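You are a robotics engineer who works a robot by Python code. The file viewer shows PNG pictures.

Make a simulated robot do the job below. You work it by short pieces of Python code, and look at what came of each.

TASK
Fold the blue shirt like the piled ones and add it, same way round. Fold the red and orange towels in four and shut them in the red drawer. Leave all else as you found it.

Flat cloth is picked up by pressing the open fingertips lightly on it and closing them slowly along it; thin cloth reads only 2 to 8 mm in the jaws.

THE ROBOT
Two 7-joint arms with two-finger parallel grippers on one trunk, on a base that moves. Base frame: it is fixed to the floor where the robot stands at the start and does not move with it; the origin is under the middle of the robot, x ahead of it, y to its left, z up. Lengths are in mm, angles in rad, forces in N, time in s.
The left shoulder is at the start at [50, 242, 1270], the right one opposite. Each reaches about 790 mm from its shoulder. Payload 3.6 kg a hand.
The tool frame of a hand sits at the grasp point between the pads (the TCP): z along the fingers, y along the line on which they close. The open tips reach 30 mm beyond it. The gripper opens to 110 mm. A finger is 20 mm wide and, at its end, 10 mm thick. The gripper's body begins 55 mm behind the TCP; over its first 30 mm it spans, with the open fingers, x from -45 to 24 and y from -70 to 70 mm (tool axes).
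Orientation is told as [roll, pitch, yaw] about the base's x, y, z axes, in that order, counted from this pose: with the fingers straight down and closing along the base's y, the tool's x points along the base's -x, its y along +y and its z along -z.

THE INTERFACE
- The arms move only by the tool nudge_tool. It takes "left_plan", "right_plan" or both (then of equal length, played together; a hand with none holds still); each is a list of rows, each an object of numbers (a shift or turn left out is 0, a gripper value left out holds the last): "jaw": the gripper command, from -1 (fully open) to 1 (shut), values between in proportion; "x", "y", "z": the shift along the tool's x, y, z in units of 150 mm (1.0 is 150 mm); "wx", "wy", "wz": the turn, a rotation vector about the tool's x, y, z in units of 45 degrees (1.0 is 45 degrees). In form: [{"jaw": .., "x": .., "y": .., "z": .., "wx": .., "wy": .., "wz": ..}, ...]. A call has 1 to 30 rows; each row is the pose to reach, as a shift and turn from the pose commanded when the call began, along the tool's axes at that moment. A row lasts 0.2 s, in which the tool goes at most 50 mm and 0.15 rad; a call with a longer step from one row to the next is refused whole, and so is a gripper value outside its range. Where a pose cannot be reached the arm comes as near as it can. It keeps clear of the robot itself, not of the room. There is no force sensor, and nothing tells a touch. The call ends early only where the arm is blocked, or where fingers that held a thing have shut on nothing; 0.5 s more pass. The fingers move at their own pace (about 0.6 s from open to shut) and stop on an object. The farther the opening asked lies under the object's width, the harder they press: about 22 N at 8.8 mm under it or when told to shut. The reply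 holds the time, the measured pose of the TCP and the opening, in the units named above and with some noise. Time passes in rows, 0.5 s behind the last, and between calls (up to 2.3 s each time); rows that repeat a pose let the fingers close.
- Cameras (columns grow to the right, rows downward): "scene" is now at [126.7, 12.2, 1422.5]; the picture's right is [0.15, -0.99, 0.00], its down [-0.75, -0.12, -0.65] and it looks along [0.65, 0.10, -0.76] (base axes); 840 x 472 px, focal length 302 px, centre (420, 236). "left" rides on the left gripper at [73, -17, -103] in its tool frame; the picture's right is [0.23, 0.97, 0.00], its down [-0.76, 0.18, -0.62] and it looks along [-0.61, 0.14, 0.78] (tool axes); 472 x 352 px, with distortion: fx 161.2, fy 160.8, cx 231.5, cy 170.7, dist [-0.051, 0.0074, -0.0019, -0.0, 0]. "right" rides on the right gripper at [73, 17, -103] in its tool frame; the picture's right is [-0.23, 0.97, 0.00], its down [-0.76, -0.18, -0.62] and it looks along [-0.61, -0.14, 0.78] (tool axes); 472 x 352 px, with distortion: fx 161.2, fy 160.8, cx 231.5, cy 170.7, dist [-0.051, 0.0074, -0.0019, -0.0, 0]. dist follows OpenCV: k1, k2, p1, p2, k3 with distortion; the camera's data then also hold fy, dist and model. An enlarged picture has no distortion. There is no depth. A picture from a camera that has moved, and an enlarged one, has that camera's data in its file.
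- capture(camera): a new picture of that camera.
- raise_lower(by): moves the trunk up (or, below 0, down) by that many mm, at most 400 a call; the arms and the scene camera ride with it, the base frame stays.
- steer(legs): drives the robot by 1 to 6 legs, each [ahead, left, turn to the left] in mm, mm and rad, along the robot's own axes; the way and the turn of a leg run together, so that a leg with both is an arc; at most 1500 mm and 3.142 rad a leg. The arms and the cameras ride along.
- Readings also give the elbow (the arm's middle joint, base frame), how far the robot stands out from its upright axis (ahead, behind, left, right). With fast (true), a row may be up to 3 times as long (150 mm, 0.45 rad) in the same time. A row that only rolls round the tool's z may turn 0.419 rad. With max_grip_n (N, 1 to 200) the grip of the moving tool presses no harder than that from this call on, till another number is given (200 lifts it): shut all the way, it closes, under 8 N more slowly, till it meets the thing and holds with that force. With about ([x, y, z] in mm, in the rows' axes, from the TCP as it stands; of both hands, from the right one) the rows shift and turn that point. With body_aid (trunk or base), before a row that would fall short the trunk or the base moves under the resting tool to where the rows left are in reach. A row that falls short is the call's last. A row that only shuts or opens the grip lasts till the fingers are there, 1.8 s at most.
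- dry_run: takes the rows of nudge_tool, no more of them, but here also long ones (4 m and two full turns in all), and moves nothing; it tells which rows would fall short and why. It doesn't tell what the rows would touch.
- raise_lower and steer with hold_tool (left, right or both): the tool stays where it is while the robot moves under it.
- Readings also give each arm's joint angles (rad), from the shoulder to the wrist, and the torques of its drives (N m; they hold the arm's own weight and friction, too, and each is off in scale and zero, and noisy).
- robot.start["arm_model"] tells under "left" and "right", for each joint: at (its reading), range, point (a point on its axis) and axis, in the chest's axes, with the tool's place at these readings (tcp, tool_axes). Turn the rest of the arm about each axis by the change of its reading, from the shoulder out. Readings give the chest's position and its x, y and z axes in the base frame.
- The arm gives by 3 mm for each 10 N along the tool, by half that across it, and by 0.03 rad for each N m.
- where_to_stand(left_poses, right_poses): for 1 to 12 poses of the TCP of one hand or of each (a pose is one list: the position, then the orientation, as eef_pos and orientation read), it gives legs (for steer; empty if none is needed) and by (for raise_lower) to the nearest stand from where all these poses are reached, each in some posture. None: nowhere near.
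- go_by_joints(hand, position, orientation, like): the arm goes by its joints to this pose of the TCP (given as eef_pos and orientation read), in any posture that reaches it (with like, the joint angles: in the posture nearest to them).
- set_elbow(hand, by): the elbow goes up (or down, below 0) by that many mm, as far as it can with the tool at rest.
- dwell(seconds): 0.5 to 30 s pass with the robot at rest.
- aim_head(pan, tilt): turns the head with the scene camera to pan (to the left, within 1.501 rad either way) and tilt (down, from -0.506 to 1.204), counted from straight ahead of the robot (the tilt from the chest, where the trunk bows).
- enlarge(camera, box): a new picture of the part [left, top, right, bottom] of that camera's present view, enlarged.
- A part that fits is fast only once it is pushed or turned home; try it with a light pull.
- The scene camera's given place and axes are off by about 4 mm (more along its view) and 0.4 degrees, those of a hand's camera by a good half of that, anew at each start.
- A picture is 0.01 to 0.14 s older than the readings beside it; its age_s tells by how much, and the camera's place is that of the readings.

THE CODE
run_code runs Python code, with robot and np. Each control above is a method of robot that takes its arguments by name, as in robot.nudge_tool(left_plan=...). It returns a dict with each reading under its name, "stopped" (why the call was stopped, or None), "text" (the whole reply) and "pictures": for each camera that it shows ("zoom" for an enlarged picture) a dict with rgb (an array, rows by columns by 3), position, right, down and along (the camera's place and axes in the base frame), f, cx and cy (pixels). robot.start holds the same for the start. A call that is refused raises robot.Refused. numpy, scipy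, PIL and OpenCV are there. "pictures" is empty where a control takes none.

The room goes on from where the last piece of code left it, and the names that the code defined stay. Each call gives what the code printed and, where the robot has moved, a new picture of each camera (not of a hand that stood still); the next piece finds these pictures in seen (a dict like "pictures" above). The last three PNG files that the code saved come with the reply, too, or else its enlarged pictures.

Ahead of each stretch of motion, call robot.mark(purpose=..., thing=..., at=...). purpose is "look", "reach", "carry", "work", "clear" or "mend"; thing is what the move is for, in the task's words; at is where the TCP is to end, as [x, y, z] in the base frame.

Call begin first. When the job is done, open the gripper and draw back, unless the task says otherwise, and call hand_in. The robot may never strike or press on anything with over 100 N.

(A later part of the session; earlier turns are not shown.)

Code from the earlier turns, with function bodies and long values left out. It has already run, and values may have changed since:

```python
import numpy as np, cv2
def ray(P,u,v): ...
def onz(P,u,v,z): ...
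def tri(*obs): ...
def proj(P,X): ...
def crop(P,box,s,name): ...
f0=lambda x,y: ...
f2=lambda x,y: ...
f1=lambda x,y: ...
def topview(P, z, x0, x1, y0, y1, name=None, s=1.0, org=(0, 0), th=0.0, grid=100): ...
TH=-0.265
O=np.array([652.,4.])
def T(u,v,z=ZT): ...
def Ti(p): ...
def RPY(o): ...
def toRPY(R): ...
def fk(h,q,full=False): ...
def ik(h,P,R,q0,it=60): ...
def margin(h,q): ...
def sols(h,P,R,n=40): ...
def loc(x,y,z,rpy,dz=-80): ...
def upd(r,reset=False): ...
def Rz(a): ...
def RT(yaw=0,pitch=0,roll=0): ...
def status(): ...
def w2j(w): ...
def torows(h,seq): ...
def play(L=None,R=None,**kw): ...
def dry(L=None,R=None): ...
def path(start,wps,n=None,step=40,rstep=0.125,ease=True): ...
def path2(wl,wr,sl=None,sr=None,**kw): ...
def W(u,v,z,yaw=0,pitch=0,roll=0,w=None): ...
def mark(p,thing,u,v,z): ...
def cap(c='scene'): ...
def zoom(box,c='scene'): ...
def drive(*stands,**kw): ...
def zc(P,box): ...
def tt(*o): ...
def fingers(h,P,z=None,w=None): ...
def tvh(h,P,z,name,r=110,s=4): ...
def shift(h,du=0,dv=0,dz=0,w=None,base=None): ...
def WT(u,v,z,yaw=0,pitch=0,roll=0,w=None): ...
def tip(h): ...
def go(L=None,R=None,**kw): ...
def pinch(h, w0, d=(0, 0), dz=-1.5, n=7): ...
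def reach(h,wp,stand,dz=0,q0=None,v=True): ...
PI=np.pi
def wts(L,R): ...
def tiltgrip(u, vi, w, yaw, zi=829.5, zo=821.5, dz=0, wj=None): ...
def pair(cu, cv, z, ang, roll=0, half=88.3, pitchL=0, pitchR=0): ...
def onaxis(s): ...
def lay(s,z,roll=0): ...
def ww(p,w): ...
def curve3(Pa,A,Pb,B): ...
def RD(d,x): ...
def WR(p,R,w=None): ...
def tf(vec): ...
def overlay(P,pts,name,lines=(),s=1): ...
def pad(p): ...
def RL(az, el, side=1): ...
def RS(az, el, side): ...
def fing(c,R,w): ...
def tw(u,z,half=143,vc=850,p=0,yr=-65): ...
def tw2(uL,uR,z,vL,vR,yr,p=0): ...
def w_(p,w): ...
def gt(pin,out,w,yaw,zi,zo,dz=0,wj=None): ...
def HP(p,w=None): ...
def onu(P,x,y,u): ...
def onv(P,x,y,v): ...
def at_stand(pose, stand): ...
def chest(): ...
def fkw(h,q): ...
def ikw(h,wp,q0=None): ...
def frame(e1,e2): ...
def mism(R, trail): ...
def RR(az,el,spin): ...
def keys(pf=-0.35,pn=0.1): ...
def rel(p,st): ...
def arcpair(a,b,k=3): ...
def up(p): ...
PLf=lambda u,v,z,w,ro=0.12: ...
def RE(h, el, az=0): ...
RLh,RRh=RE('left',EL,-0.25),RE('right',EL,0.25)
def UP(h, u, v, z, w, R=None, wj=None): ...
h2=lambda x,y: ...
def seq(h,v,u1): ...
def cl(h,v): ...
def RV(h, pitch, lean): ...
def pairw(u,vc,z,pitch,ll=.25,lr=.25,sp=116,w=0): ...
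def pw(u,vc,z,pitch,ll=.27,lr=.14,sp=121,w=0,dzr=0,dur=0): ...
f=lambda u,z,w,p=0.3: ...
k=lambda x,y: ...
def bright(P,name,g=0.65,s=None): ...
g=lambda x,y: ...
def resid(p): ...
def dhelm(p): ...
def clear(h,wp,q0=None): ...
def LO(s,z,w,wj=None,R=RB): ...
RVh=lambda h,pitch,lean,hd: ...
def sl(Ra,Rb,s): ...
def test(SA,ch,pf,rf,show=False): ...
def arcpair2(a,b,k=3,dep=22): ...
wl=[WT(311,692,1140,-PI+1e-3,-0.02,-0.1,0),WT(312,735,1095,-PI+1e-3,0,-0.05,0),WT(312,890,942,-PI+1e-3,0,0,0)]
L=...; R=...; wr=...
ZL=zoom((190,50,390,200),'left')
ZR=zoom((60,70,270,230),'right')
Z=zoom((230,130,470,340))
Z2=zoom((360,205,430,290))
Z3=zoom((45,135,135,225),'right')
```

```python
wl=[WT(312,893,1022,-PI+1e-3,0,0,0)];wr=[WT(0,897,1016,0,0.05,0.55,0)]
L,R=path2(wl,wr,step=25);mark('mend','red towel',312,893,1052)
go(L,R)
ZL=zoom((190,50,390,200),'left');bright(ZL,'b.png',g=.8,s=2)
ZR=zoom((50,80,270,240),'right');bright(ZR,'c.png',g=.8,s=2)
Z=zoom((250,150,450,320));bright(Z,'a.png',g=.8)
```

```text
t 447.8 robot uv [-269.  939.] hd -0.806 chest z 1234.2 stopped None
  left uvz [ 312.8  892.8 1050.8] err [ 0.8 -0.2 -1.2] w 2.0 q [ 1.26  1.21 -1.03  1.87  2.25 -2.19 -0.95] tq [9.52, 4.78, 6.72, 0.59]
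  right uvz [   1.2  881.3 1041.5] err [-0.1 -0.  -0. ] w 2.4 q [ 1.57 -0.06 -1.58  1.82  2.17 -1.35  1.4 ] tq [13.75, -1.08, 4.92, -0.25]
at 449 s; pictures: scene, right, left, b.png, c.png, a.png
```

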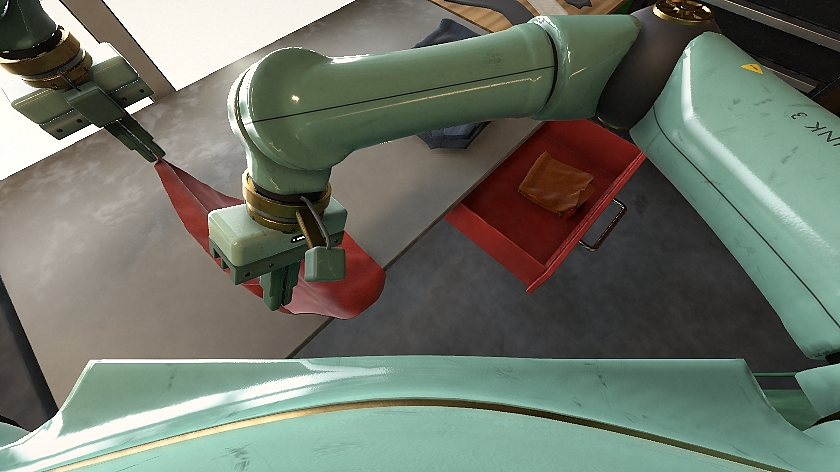

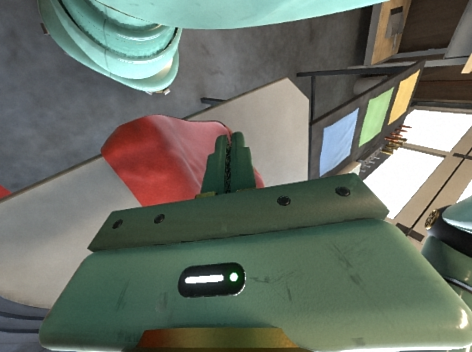

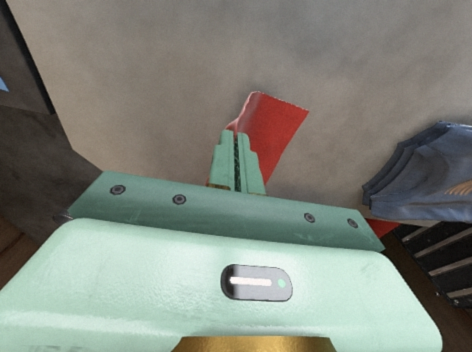

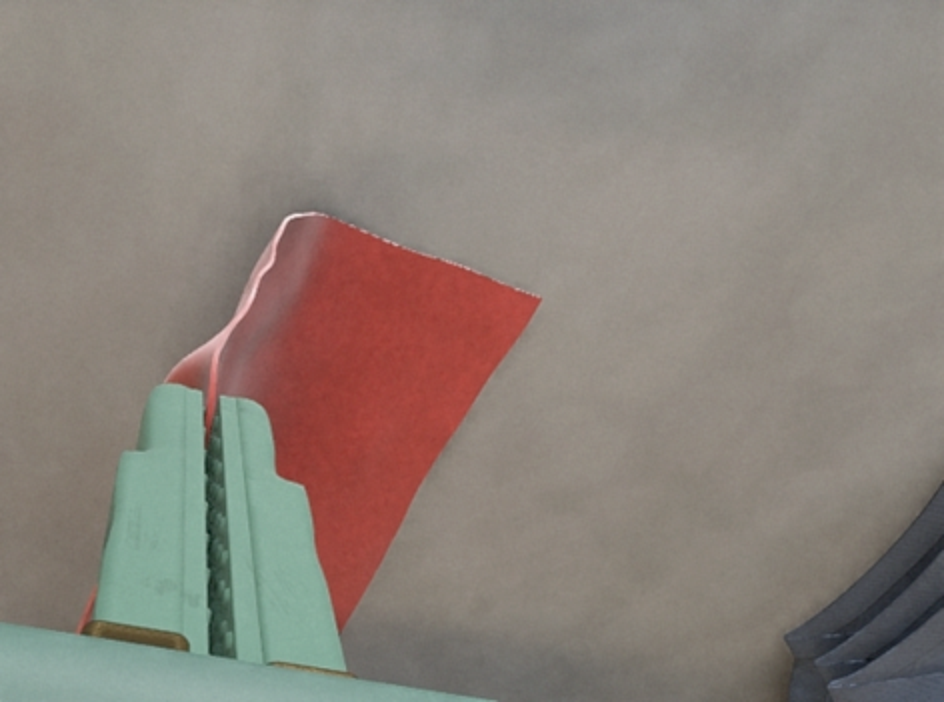

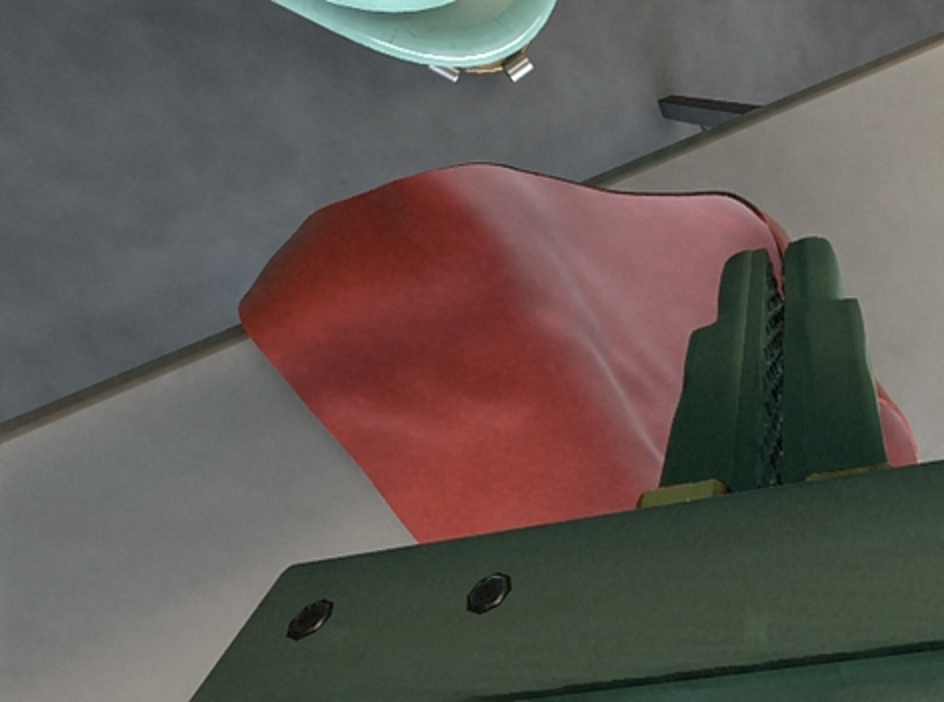

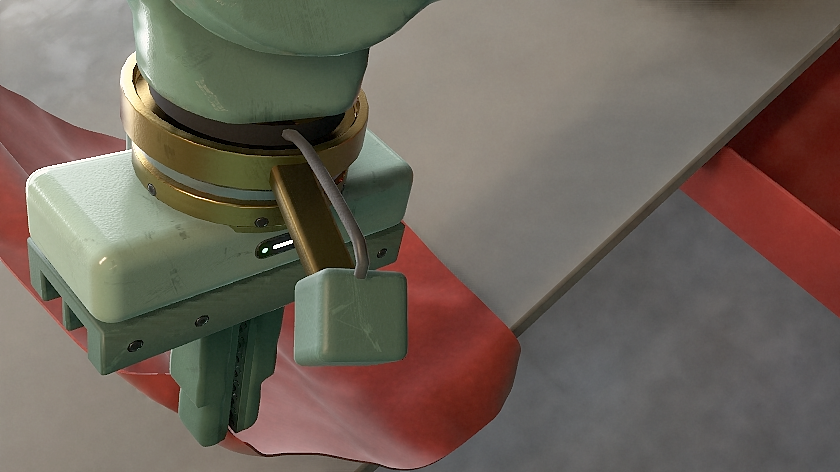

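```python
print('far corner',Ti(onz(ZL,*h2(542,298),823)).round(),'free edge',[Ti(onz(ZL,*h2(*p),823)).round().tolist() for p in((480,392),(410,505),(343,632))],'far side',[Ti(onz(ZL,*h2(*p),823)).round().tolist() for p in((440,255),(340,218))])
print('scene',[Ti(onz(Z,*p,824)).round().tolist() for p in((405,222),(460,280),(512,330))])
print('R cam',[Ti(onz(ZR,*h2(*p),824)).round().tolist() for p in((420,542),(320,425),(245,330))])
print('bend',tt((Z,520,345),(ZR,*h2(239,310))),tt((Z,500,412),(ZR,*h2(315,212))),tt((Z,415,468),(ZR,*h2(478,163))))
```

```text
far corner [317. 730. 823.] free edge [[268.0, 736.0, 823.0], [197.0, 742.0, 823.0], [95.0, 744.0, 823.0]] far side [[323.0, 784.0, 823.0], [328.0, 833.0, 823.0]]
scene [[132.0, 746.0, 824.0], [68.0, 749.0, 824.0], [14.0, 750.0, 824.0]]
R cam [[133.0, 749.0, 824.0], [55.0, 749.0, 824.0], [7.0, 751.0, 824.0]]
bend (array([ -2.5, 756.1, 834.8]), [1.2, 1.2]) (array([-23.9, 796.1, 827.3]), [1.6, 1.6]) (array([-28.1, 856.5, 883. ]), [0.8, 0.8])
at 449 s; pictures: none, as the robot has not moved
```

```python
FL=lambda u,v,z,p=0,ro=0,w=0:WT(u,v,z,-PI+1e-3,p,ro,w)
wl=[FL(312,898,968),FL(311,858,950),FL(310,800,912),FL(309,757,865,-0.03,0.1),FL(309,741,832,-0.05,0.15)]
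wr=[WT(0,910,958,0,0.05,0.6,0),WT(-1,876,938,0,0,0.5,0),WT(-3,824,902,0,-0.1,0.45,0),WT(-4,786,860,0,-0.2,0.45,0),WT(-4,772,832,0,-0.25,0.5,0)]
L,R=path2(wl,wr,step=30);print(len(L))
mark('work','red towel',308,737,862)
go(L,R)
ZL=zoom((90,70,330,230),'left');bright(ZL,'b.png',g=.8,s=2)
ZR=zoom((150,60,420,230),'right');bright(ZR,'c.png',g=.8,s=2)
Z=zoom((210,130,450,340));bright(Z,'a.png',g=.8)
```

```text
11
t 451.2 robot uv [-269.  939.] hd -0.806 chest z 1236.1 stopped None
  left uvz [307.3 737.4 863.1] err [-0.2  0.9  1.5] w 2.0 q [ 1.1   0.53 -1.13  1.18  1.64 -1.98 -1.12] tq [12.8, 1.82, 3.74, 2.12]
  right uvz [-11.1 757.7 857.4] err [-0.6  0.1 -0.1] w 2.4 q [ 1.19  0.33 -1.74  1.82  1.56 -1.03  0.87] tq [13.86, -1.64, 3.9, 2.59]
at 451 s; pictures: scene, right, left, b.png, c.png, a.png
```

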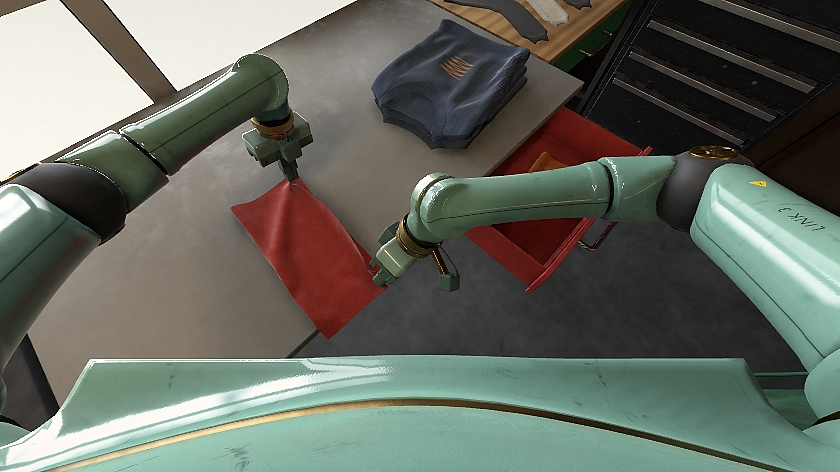

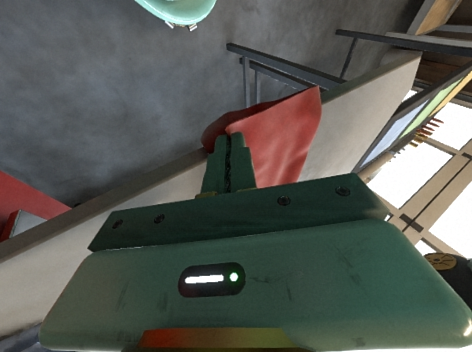

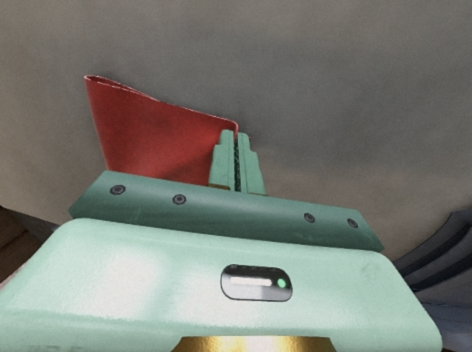

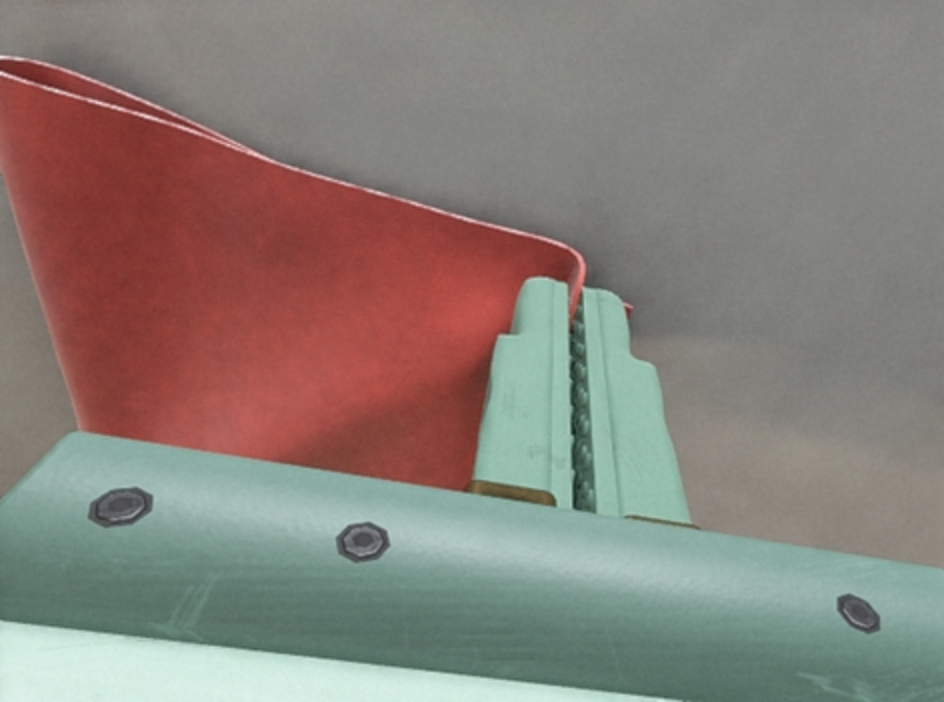

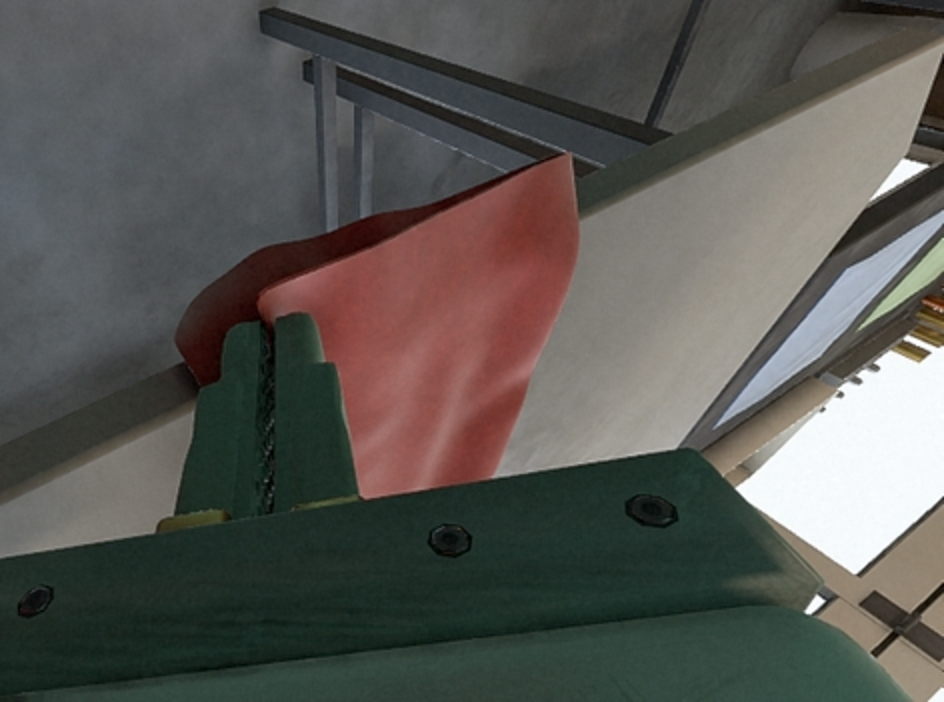

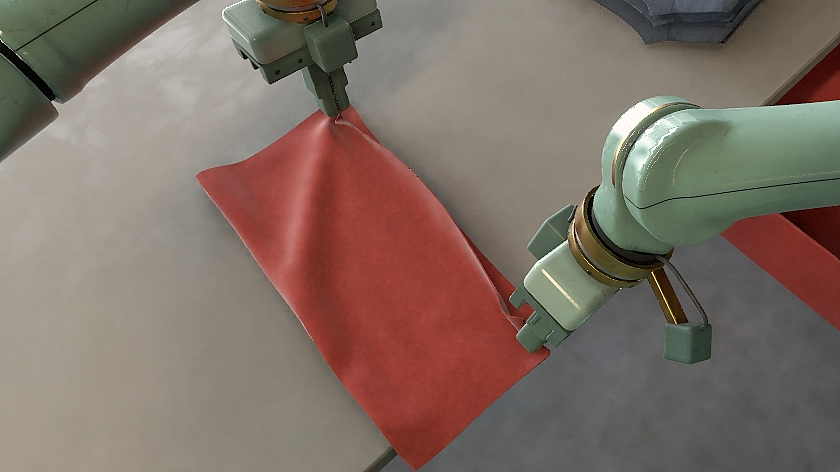

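```python
Z2=zoom((275,165,375,245));bright(Z2,'a.png',g=.7,s=1.5)
Z3=zoom((325,215,405,305));bright(Z3,'b.png',g=.7,s=1.5)
topview(Z,826,-80,380,670,970,'c.png',s=2,org=O,th=TH,grid=20)
```

```text
at 451 s; pictures: a.png, b.png, c.png
```

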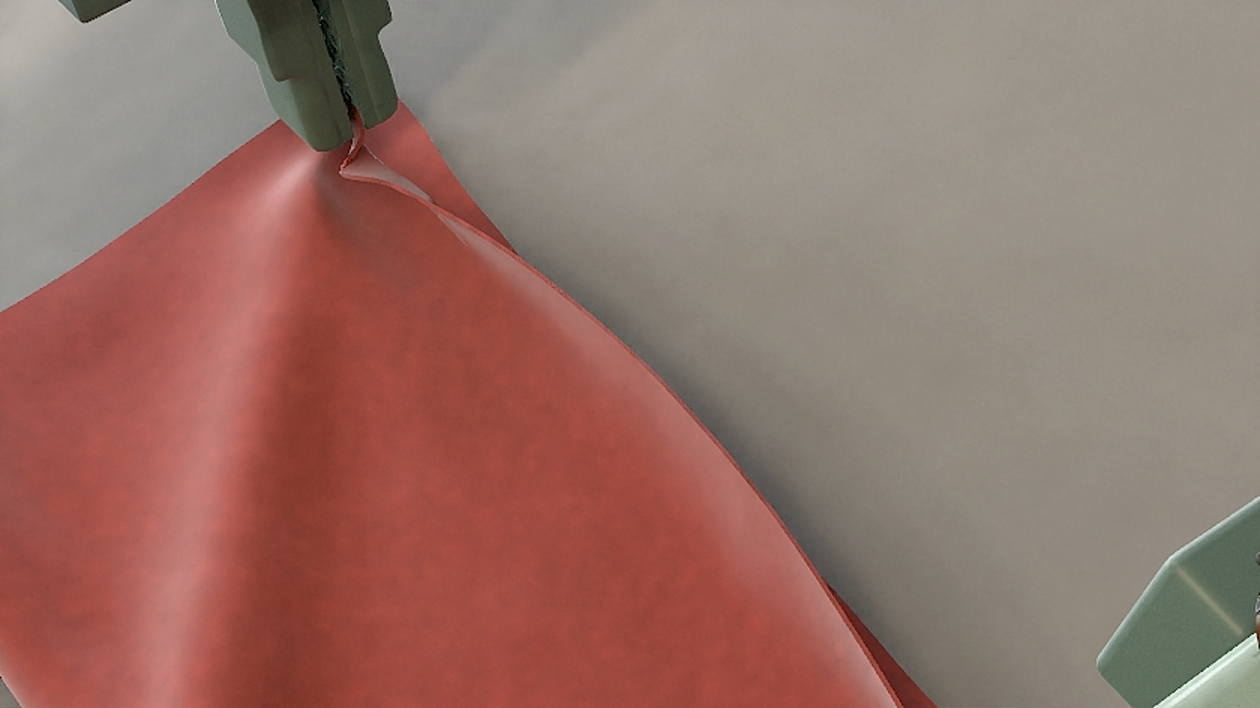

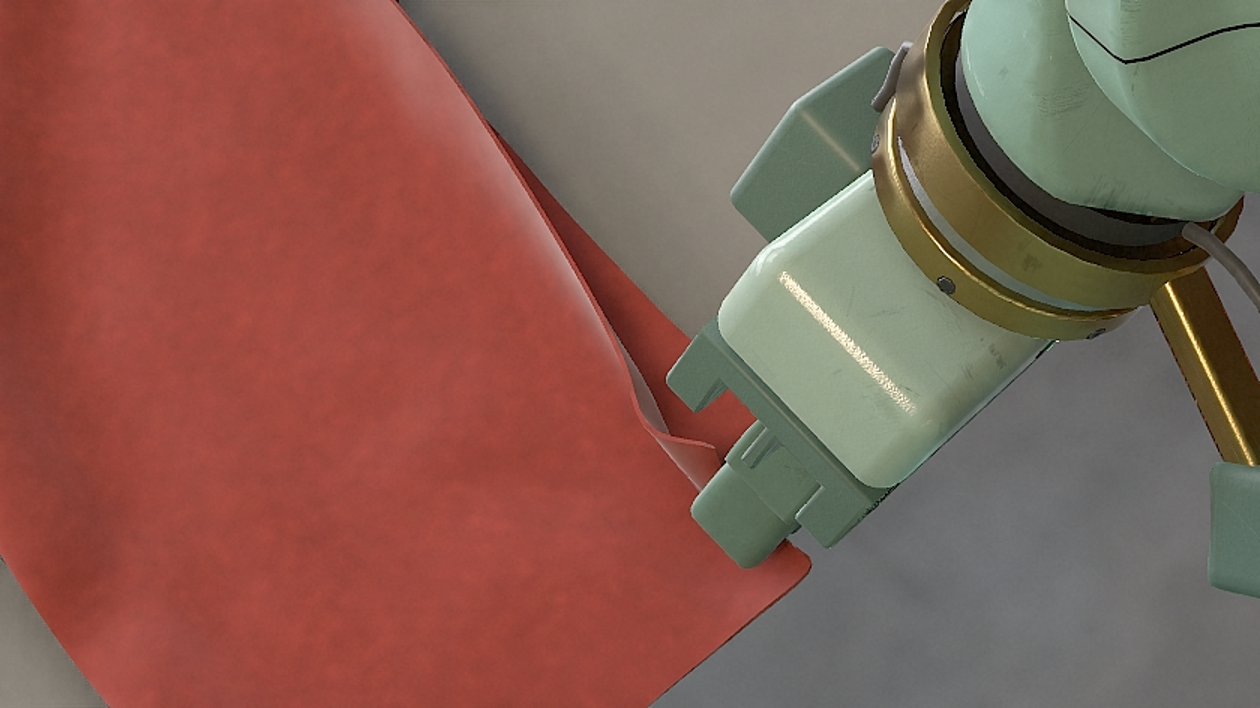

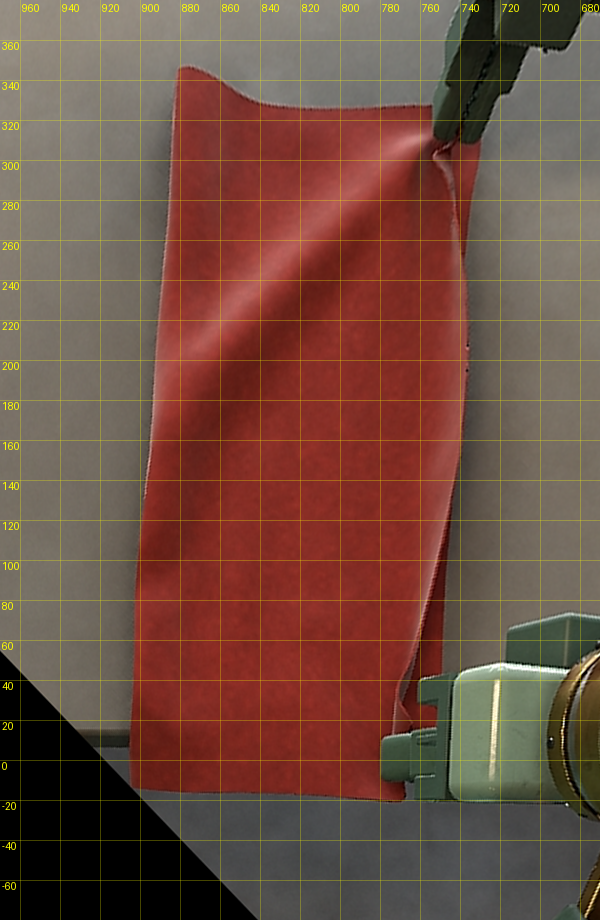

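```python
NR=lambda u,v,z,w:WT(u,v,z,0,-0.25,0.5,w)
L=[FL(310,741,830,-0.05,0.15,18),FL(310,740,831,-0.05,0.15,20),FL(311,735,837,-0.05,0.15,20),FL(312,728,848,-0.05,0.15,20)]
R=[NR(-5,772,832,18),NR(-5,771,833,20),NR(-7,763,838,20),NR(-11,750,848,20)]
l2,r2=path2([WT(270,760,935,-PI+0.4,-0.3,0,30)],[WT(-45,690,900,0.3,-0.2,0.3,30)],sl=L[-1][:2],sr=R[-1][:2])
mark('clear','red towel',262,760,963)
go(L+l2,R+r2)
Z=zoom((210,150,430,350));bright(Z,'a.png',g=.8)
topview(Z,826,-80,380,670,970,'c.png',s=2,org=O,th=TH,grid=20)
ZR=zoom((200,60,400,210),'right');bright(ZR,'b.png',g=.7,s=2)
```

```text
t 453.9 robot uv [-269.  939.] hd -0.806 chest z 1235.9 stopped None
  left uvz [261.5 759.6 962.6] err [ 0.3 -0.4 -1.1] w 29.7 q [ 1.18  0.78 -1.2   1.85  1.68 -2.14 -0.25] tq [13.09, 2.39, 6.46, 2.11]
  right uvz [-50.6 681.  926.6] err [ 0.1 -0.1 -1.5] w 30.4 q [ 1.43  0.52 -1.76  2.08  1.66 -1.25  0.79] tq [15.46, 0.15, 4.56, 1.25]
at 454 s; pictures: scene, right, left, a.png, c.png, b.png
```

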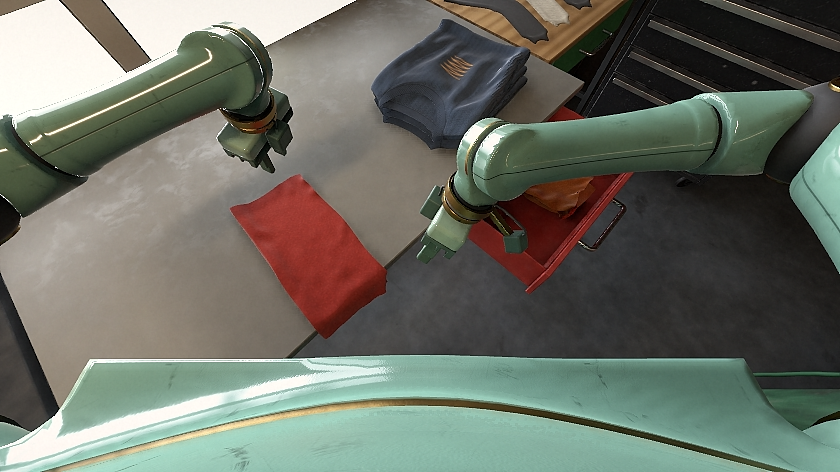

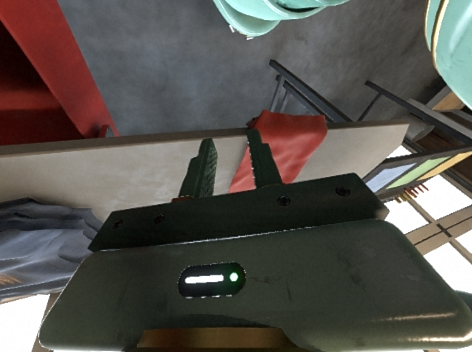

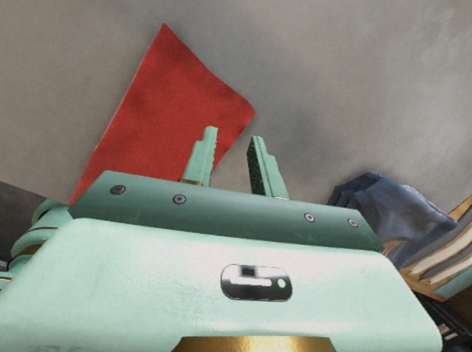

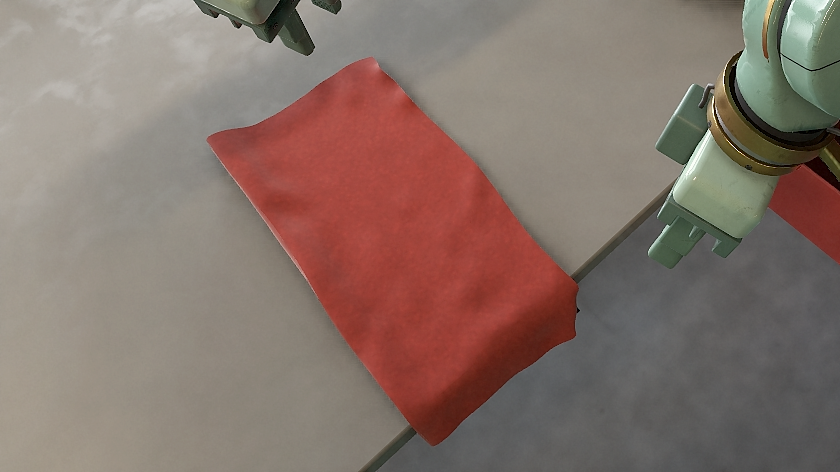

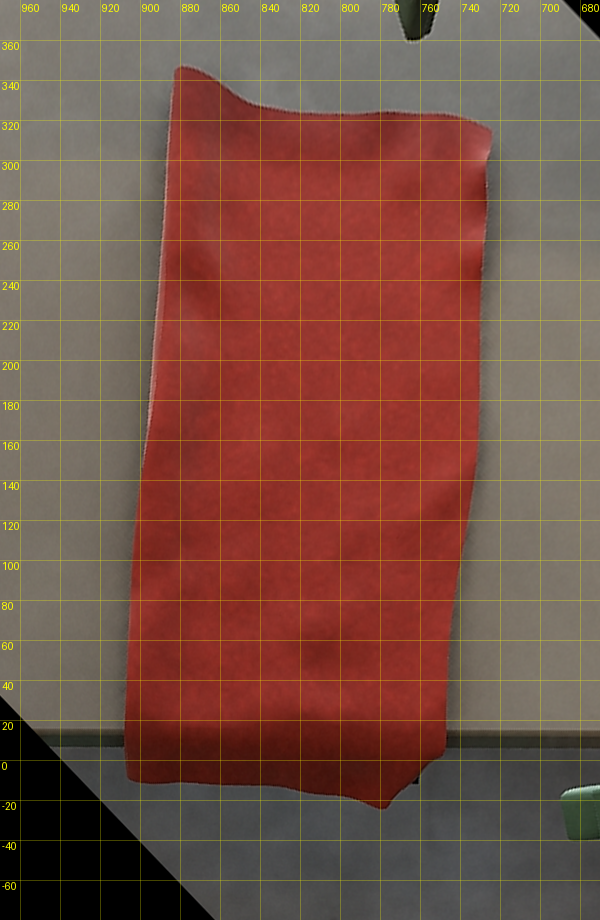

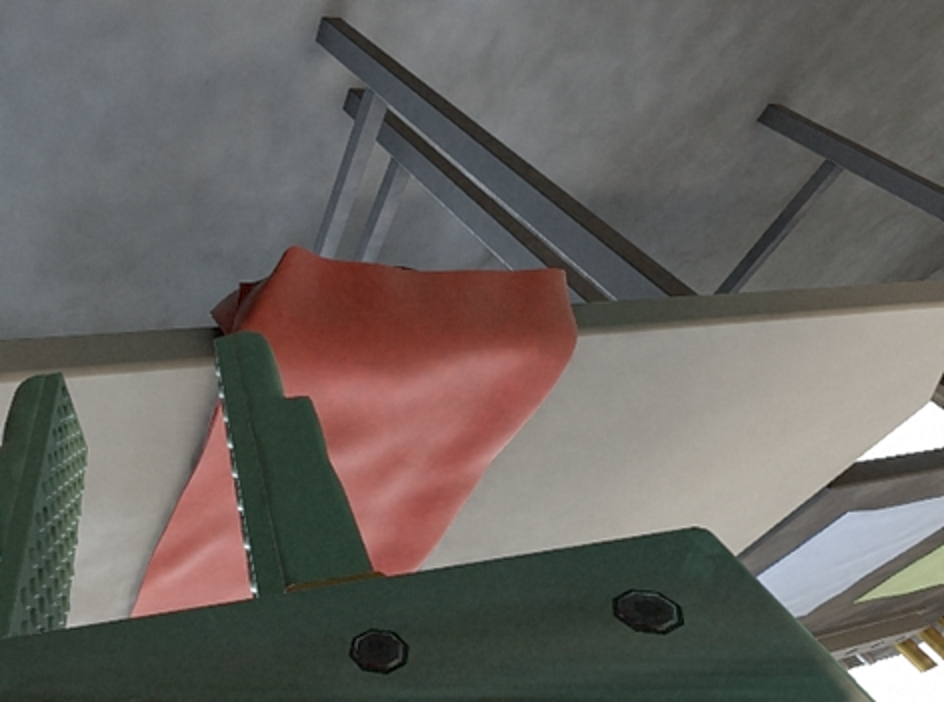

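```python
SB=(-450,830,0)
mark('reach','red towel',-85,910,812)
drive(SB)
preL,preR=UP('left',-50,905,830,56),UP('right',-50,757,830,56)
L,R=path2([WR((-40,935,905),RE('left',0.8,-0.35),56),preL],[WR((-85,745,860),RE('right',0.7,0.3),56),preR])
go(L,R)
Z=zoom((340,170,500,290));bright(Z,'a.png',g=.8)
ZL=zoom((130,50,340,200),'left');bright(ZL,'b.png',g=.7,s=2)
ZR=zoom((130,50,340,200),'right');bright(ZR,'c.png',g=.7,s=2)
```

```text
legs [[-127.43, -176.61, 0.81]]
t 456.6 robot uv [-443.  831.] hd -0.003 chest z 1236.0 stopped None
  left uvz [  49.6 1083.8  962.4] err [0. 0. 0.] w 29.7 q [ 1.18  0.78 -1.2   1.85  1.68 -2.14 -0.25] tq [13.05, 3.1, 6.33, 2.3]
  right uvz [-110.6  804.6  927.5] err [0. 0. 0.] w 30.4 q [ 1.44  0.52 -1.76  2.08  1.66 -1.25  0.78] tq [15.2, 0.5, 4.57, 1.46]
t 460.2 robot uv [-443.  831.] hd -0.003 chest z 1235.9 stopped None
  left uvz [-86.3 914.  812.1] err [-0.5 -0.1 -0. ] w 55.9 q [ 0.4   0.61 -1.52  1.88 -0.65 -1.34  0.55] tq [4.94, 2.29, 2.28, 6.16]
  right uvz [-86.  748.6 812.2] err [-0.2  0.8  0.1] w 56.3 q [ 0.97  0.43 -2.24  1.87 -0.12 -1.89  1.13] tq [10.75, 1.34, 2.84, 3.36]
at 460 s; pictures: scene, right, left, a.png, b.png, c.png
```

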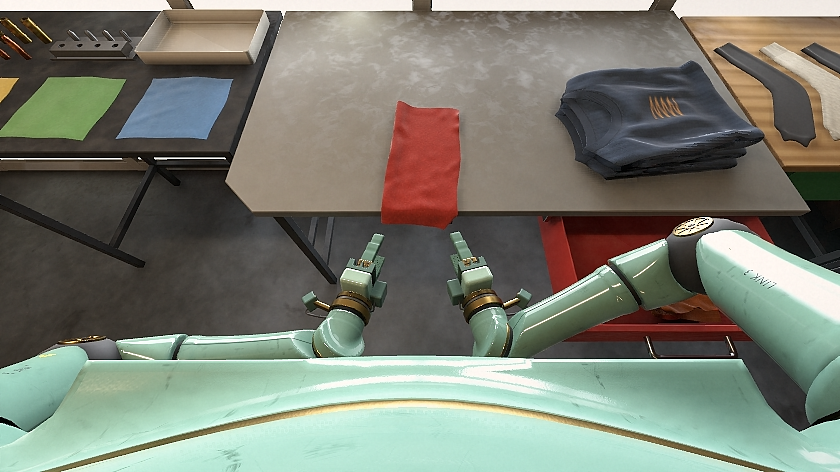

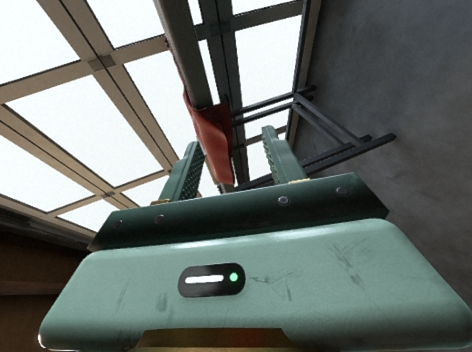

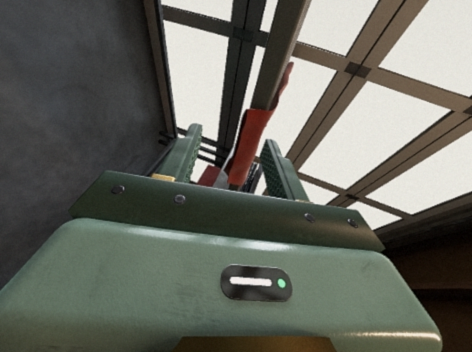

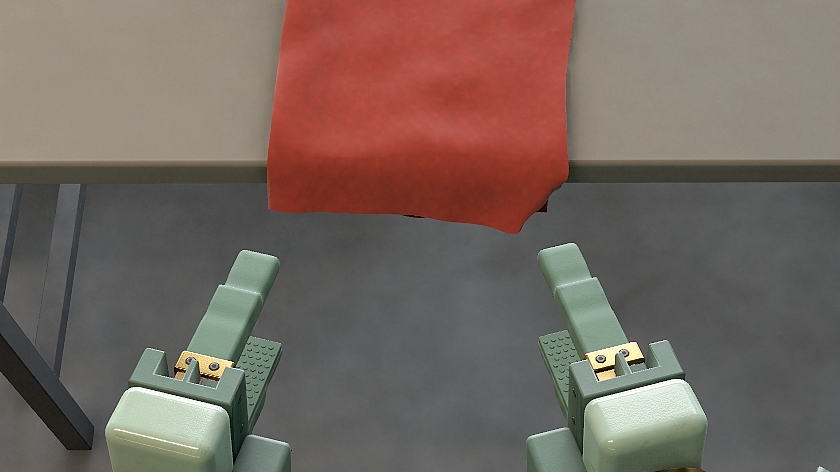

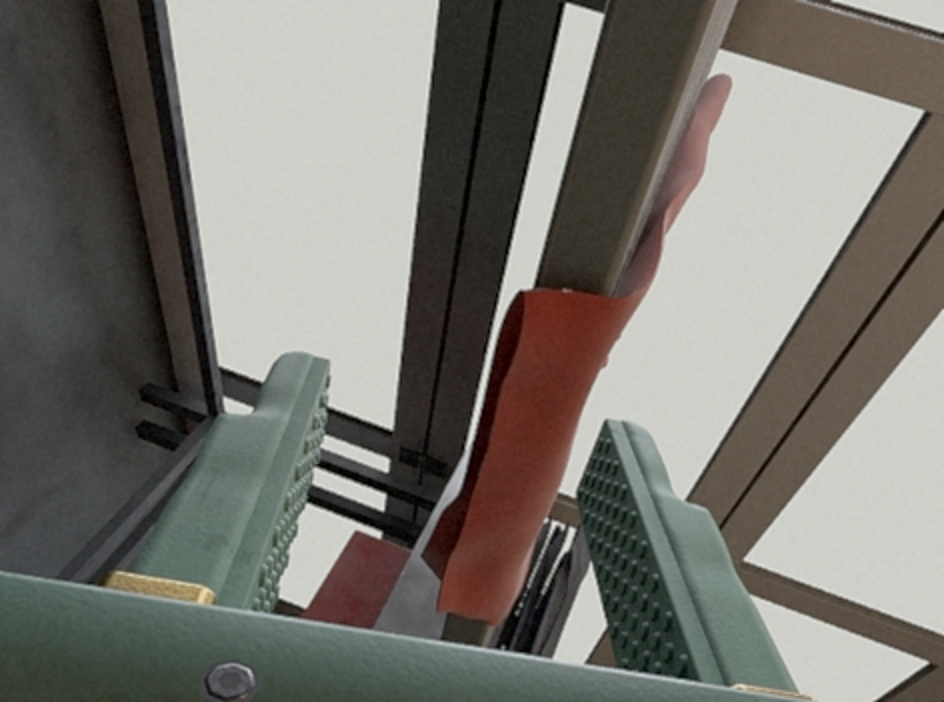

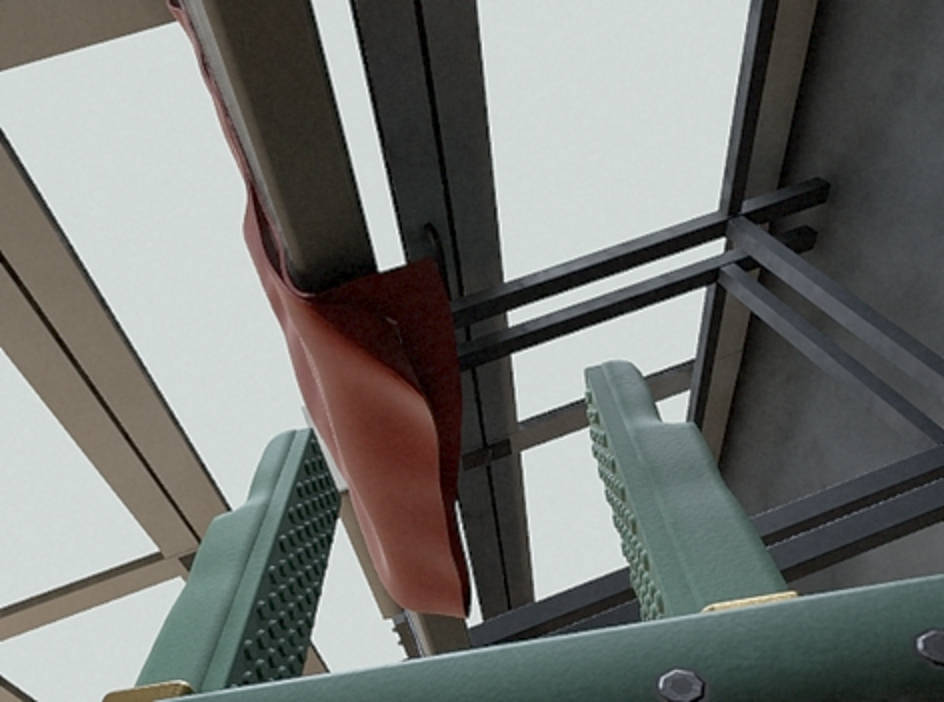

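```python
ZR2=zoom((180,85,250,150),'right');bright(ZR2,'a.png',g=.5,s=2)
Z2=zoom((425,200,470,235));bright(Z2,'b.png',g=.6)
print('closed',tt((Z,269,210),(ZL,*h2(524,291))),tt((ZR,*h2(465,617)),(ZL,*h2(524,291))))
print('low corner',tt((Z,547,212),(ZR,*h2(437,258))),tt((ZL,*h2(422,557)),(ZR,*h2(437,258))))
print('top lobe',tt((Z,515,233),(ZR,*h2(432,410))),tt((Z,515,233),(ZL,*h2(440,610))))
print('top edge',curve3(Z,[(300,211),(350,213),(420,217),(470,224)],ZL,[h2(524,291),h2(515,350),h2(490,440),h2(465,520),h2(440,600)]))
for y in(330,400,470,540): print('low edge',y,curve3(ZR,[h2(np.interp(y,[258,330,400,500,600],[437,455,462,456,468]),y)],ZL,[h2(510,305),h2(492,370),h2(468,460),h2(455,500),h2(422,557)]))
print('slab bottom edge',[onu(ZL,*h2(560,180),u).tolist() for u in(8,13)],[onu(ZR,*h2(350,160),u).tolist() for u in(8,13)],'scene',Ti(onz(Z,200,183,801)).round(),Ti(onz(Z,700,181,801)).round())
```

```text
closed (array([ -1.3, 911.2, 800.8]), [1.0, 1.0]) (array([9.000e-01, 9.110e+02, 8.015e+02]), [0.6, 0.6])
low corner (array([  8.2, 753.7, 782.3]), [2.7, 2.7]) (array([ 21.1, 758. , 781.5]), [1.0, 1.0])
top lobe (array([-17.6, 777. , 799.7]), [1.2, 1.2]) (array([-16.2, 777. , 801.7]), [1.5, 1.5])
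top edge [([-4.0, 893.0, 803.0], 0.1), ([-5.0, 866.0, 803.0], 0.1), ([-7.0, 828.0, 802.0], 0.1), ([-12.0, 801.0, 802.0], 0.1)]
low edge 330 [([9.0, 774.0, 784.0], 1.7)]
low edge 400 [([-3.0, 791.0, 787.0], 0.8)]
low edge 470 [([-7.0, 815.0, 793.0], 0.0)]
low edge 540 [([-8.0, 848.0, 798.0], 0.0)]
slab bottom edge [[8.0, 937.0, 802.0], [13.0, 935.0, 801.0]] [[8.0, 721.0, 800.0], [13.0, 723.0, 799.0]] scene [ 15. 949. 801.] [ 15. 672. 801.]
at 460 s; pictures: a.png, b.png
```

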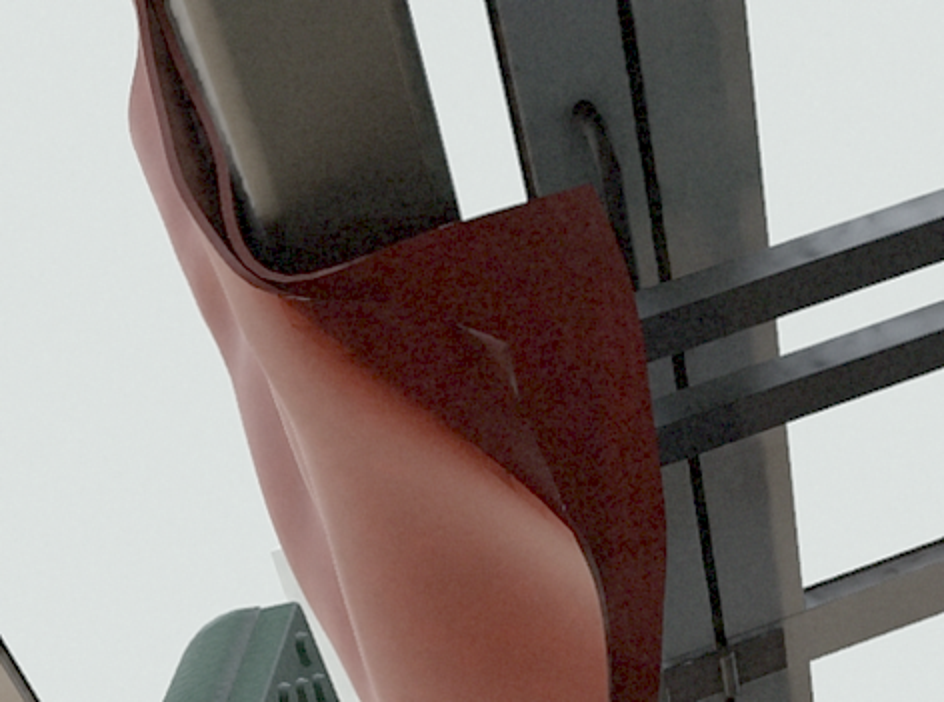

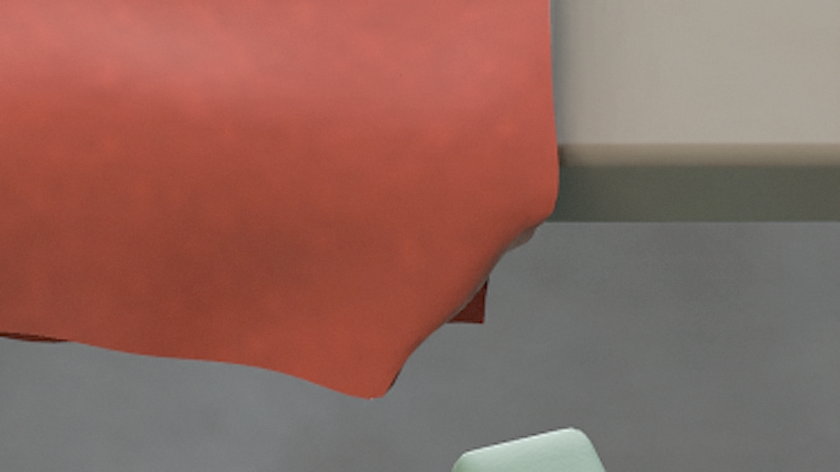

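```python
RLs,RRs=RE('left',0.14,-0.28),RE('right',0.14,0.28)
def LW(h,u,v,z,w,R=None,wj=None):
    R=(RLs if h=='left' else RRs) if R is None else R;n=R[:,1]*np.sign(R[2,1])
    return (T(u,v,z)+n*w/2-30*R[:,2],R,w if wj is None else wj)
def scoop(h,v,z0,Rh):
    k=-0.28 if h=='left' else 0.28;Rs=RLs if h=='left' else RRs
    return [LW(h,-48,v-k*62,776,60,sl(Rh,Rs,.5)),LW(h,-22,v-k*36,z0,60),LW(h,4,v-k*10,z0,60),LW(h,14,v,z0,60),LW(h,14,v,z0+7,54),LW(h,10,v,791,45),LW(h,5,v,799,37),LW(h,4,v,807,29)]
L,R=scoop('left',897,780,RLh),scoop('right',793,774,RRh)
mark('reach','red towel',*Ti(L[-1][0]))
go(L,R)
Z=zoom((340,170,500,290));bright(Z,'a.png',g=.8)
ZL=zoom((160,70,320,190),'left');bright(ZL,'b.png',g=.6,s=2)
ZR=zoom((150,60,310,180),'right');bright(ZR,'c.png',g=.6,s=2)
```

```text
t 462.3 robot uv [-443.  831.] hd -0.003 chest z 1236.5 stopped None
  left uvz [-22.5 904.6 825.1] err [ 0.1 -0.1 -0.4] w 28.6 q [ 0.52  0.55 -1.52  1.7  -0.8  -1.25  0.68] tq [6.4, 1.8, 2.96, 5.21]
  right uvz [-22.5 785.5 825.2] err [ 0.1  0.2 -0.3] w 29.5 q [ 1.02  0.31 -2.21  1.66 -0.2  -1.8   1.17] tq [11.72, -0.1, 2.96, 2.68]
at 462 s; pictures: scene, right, left, a.png, b.png, c.png
```

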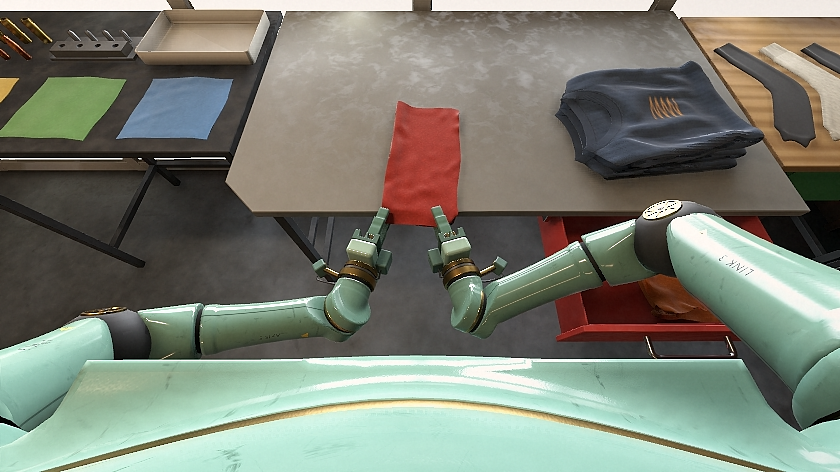

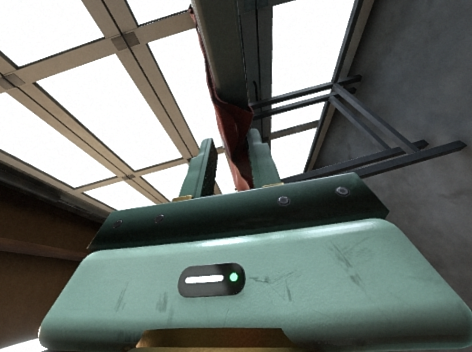

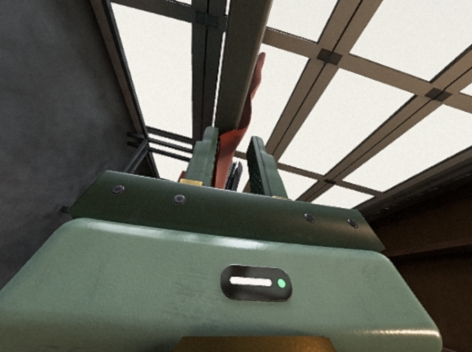

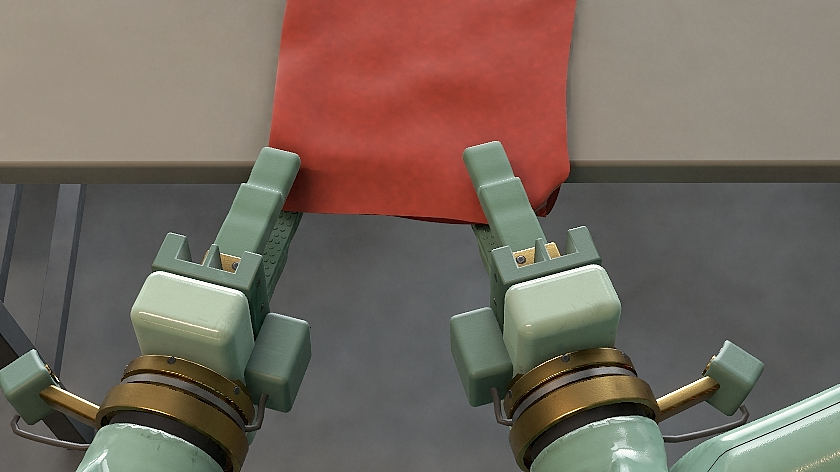

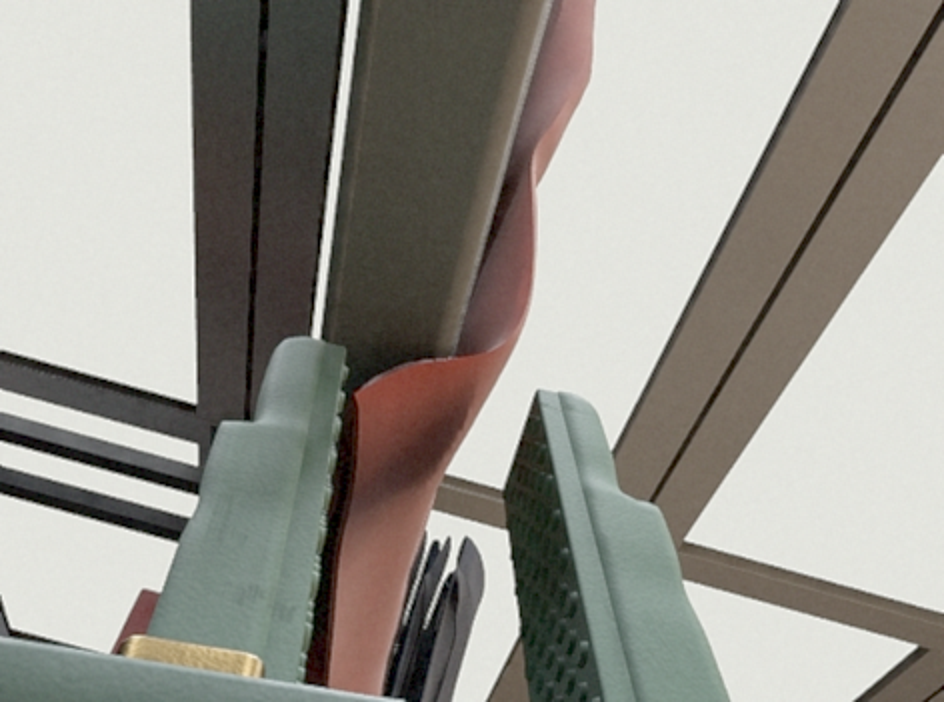

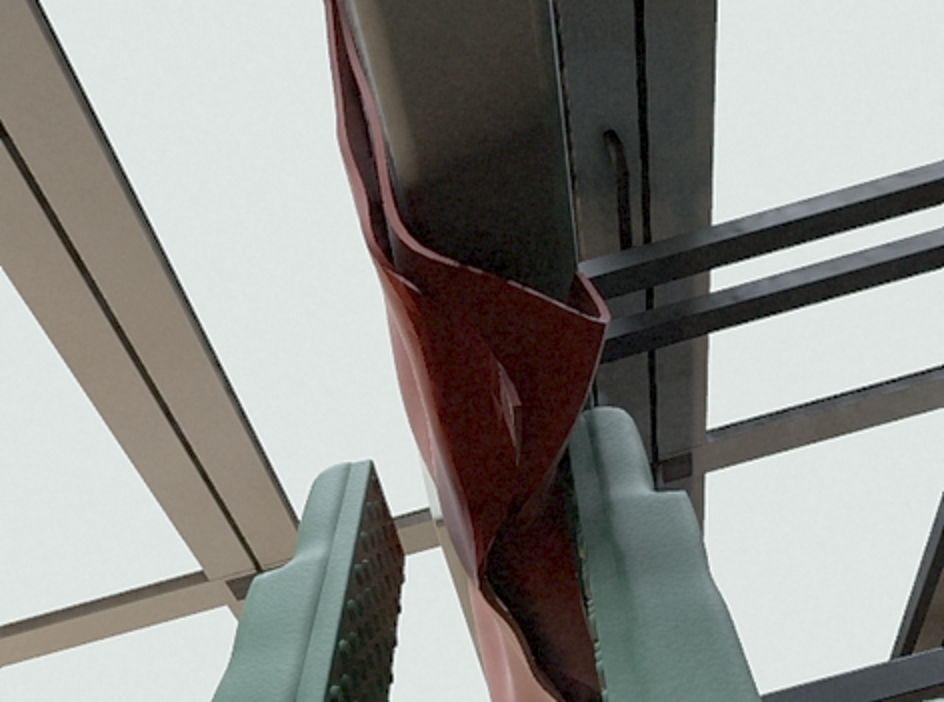

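```python
ZR2=zoom((200,90,280,190),'right');bright(ZR2,'a.png',g=.42,s=2.6)
Z2=zoom((425,200,470,235));bright(Z2,'b.png',g=.5,s=1.3)
ZL2=zoom((195,115,255,190),'left');bright(ZL2,'c.png',g=.5,s=2)
```

```text
at 462 s; pictures: a.png, b.png, c.png
```

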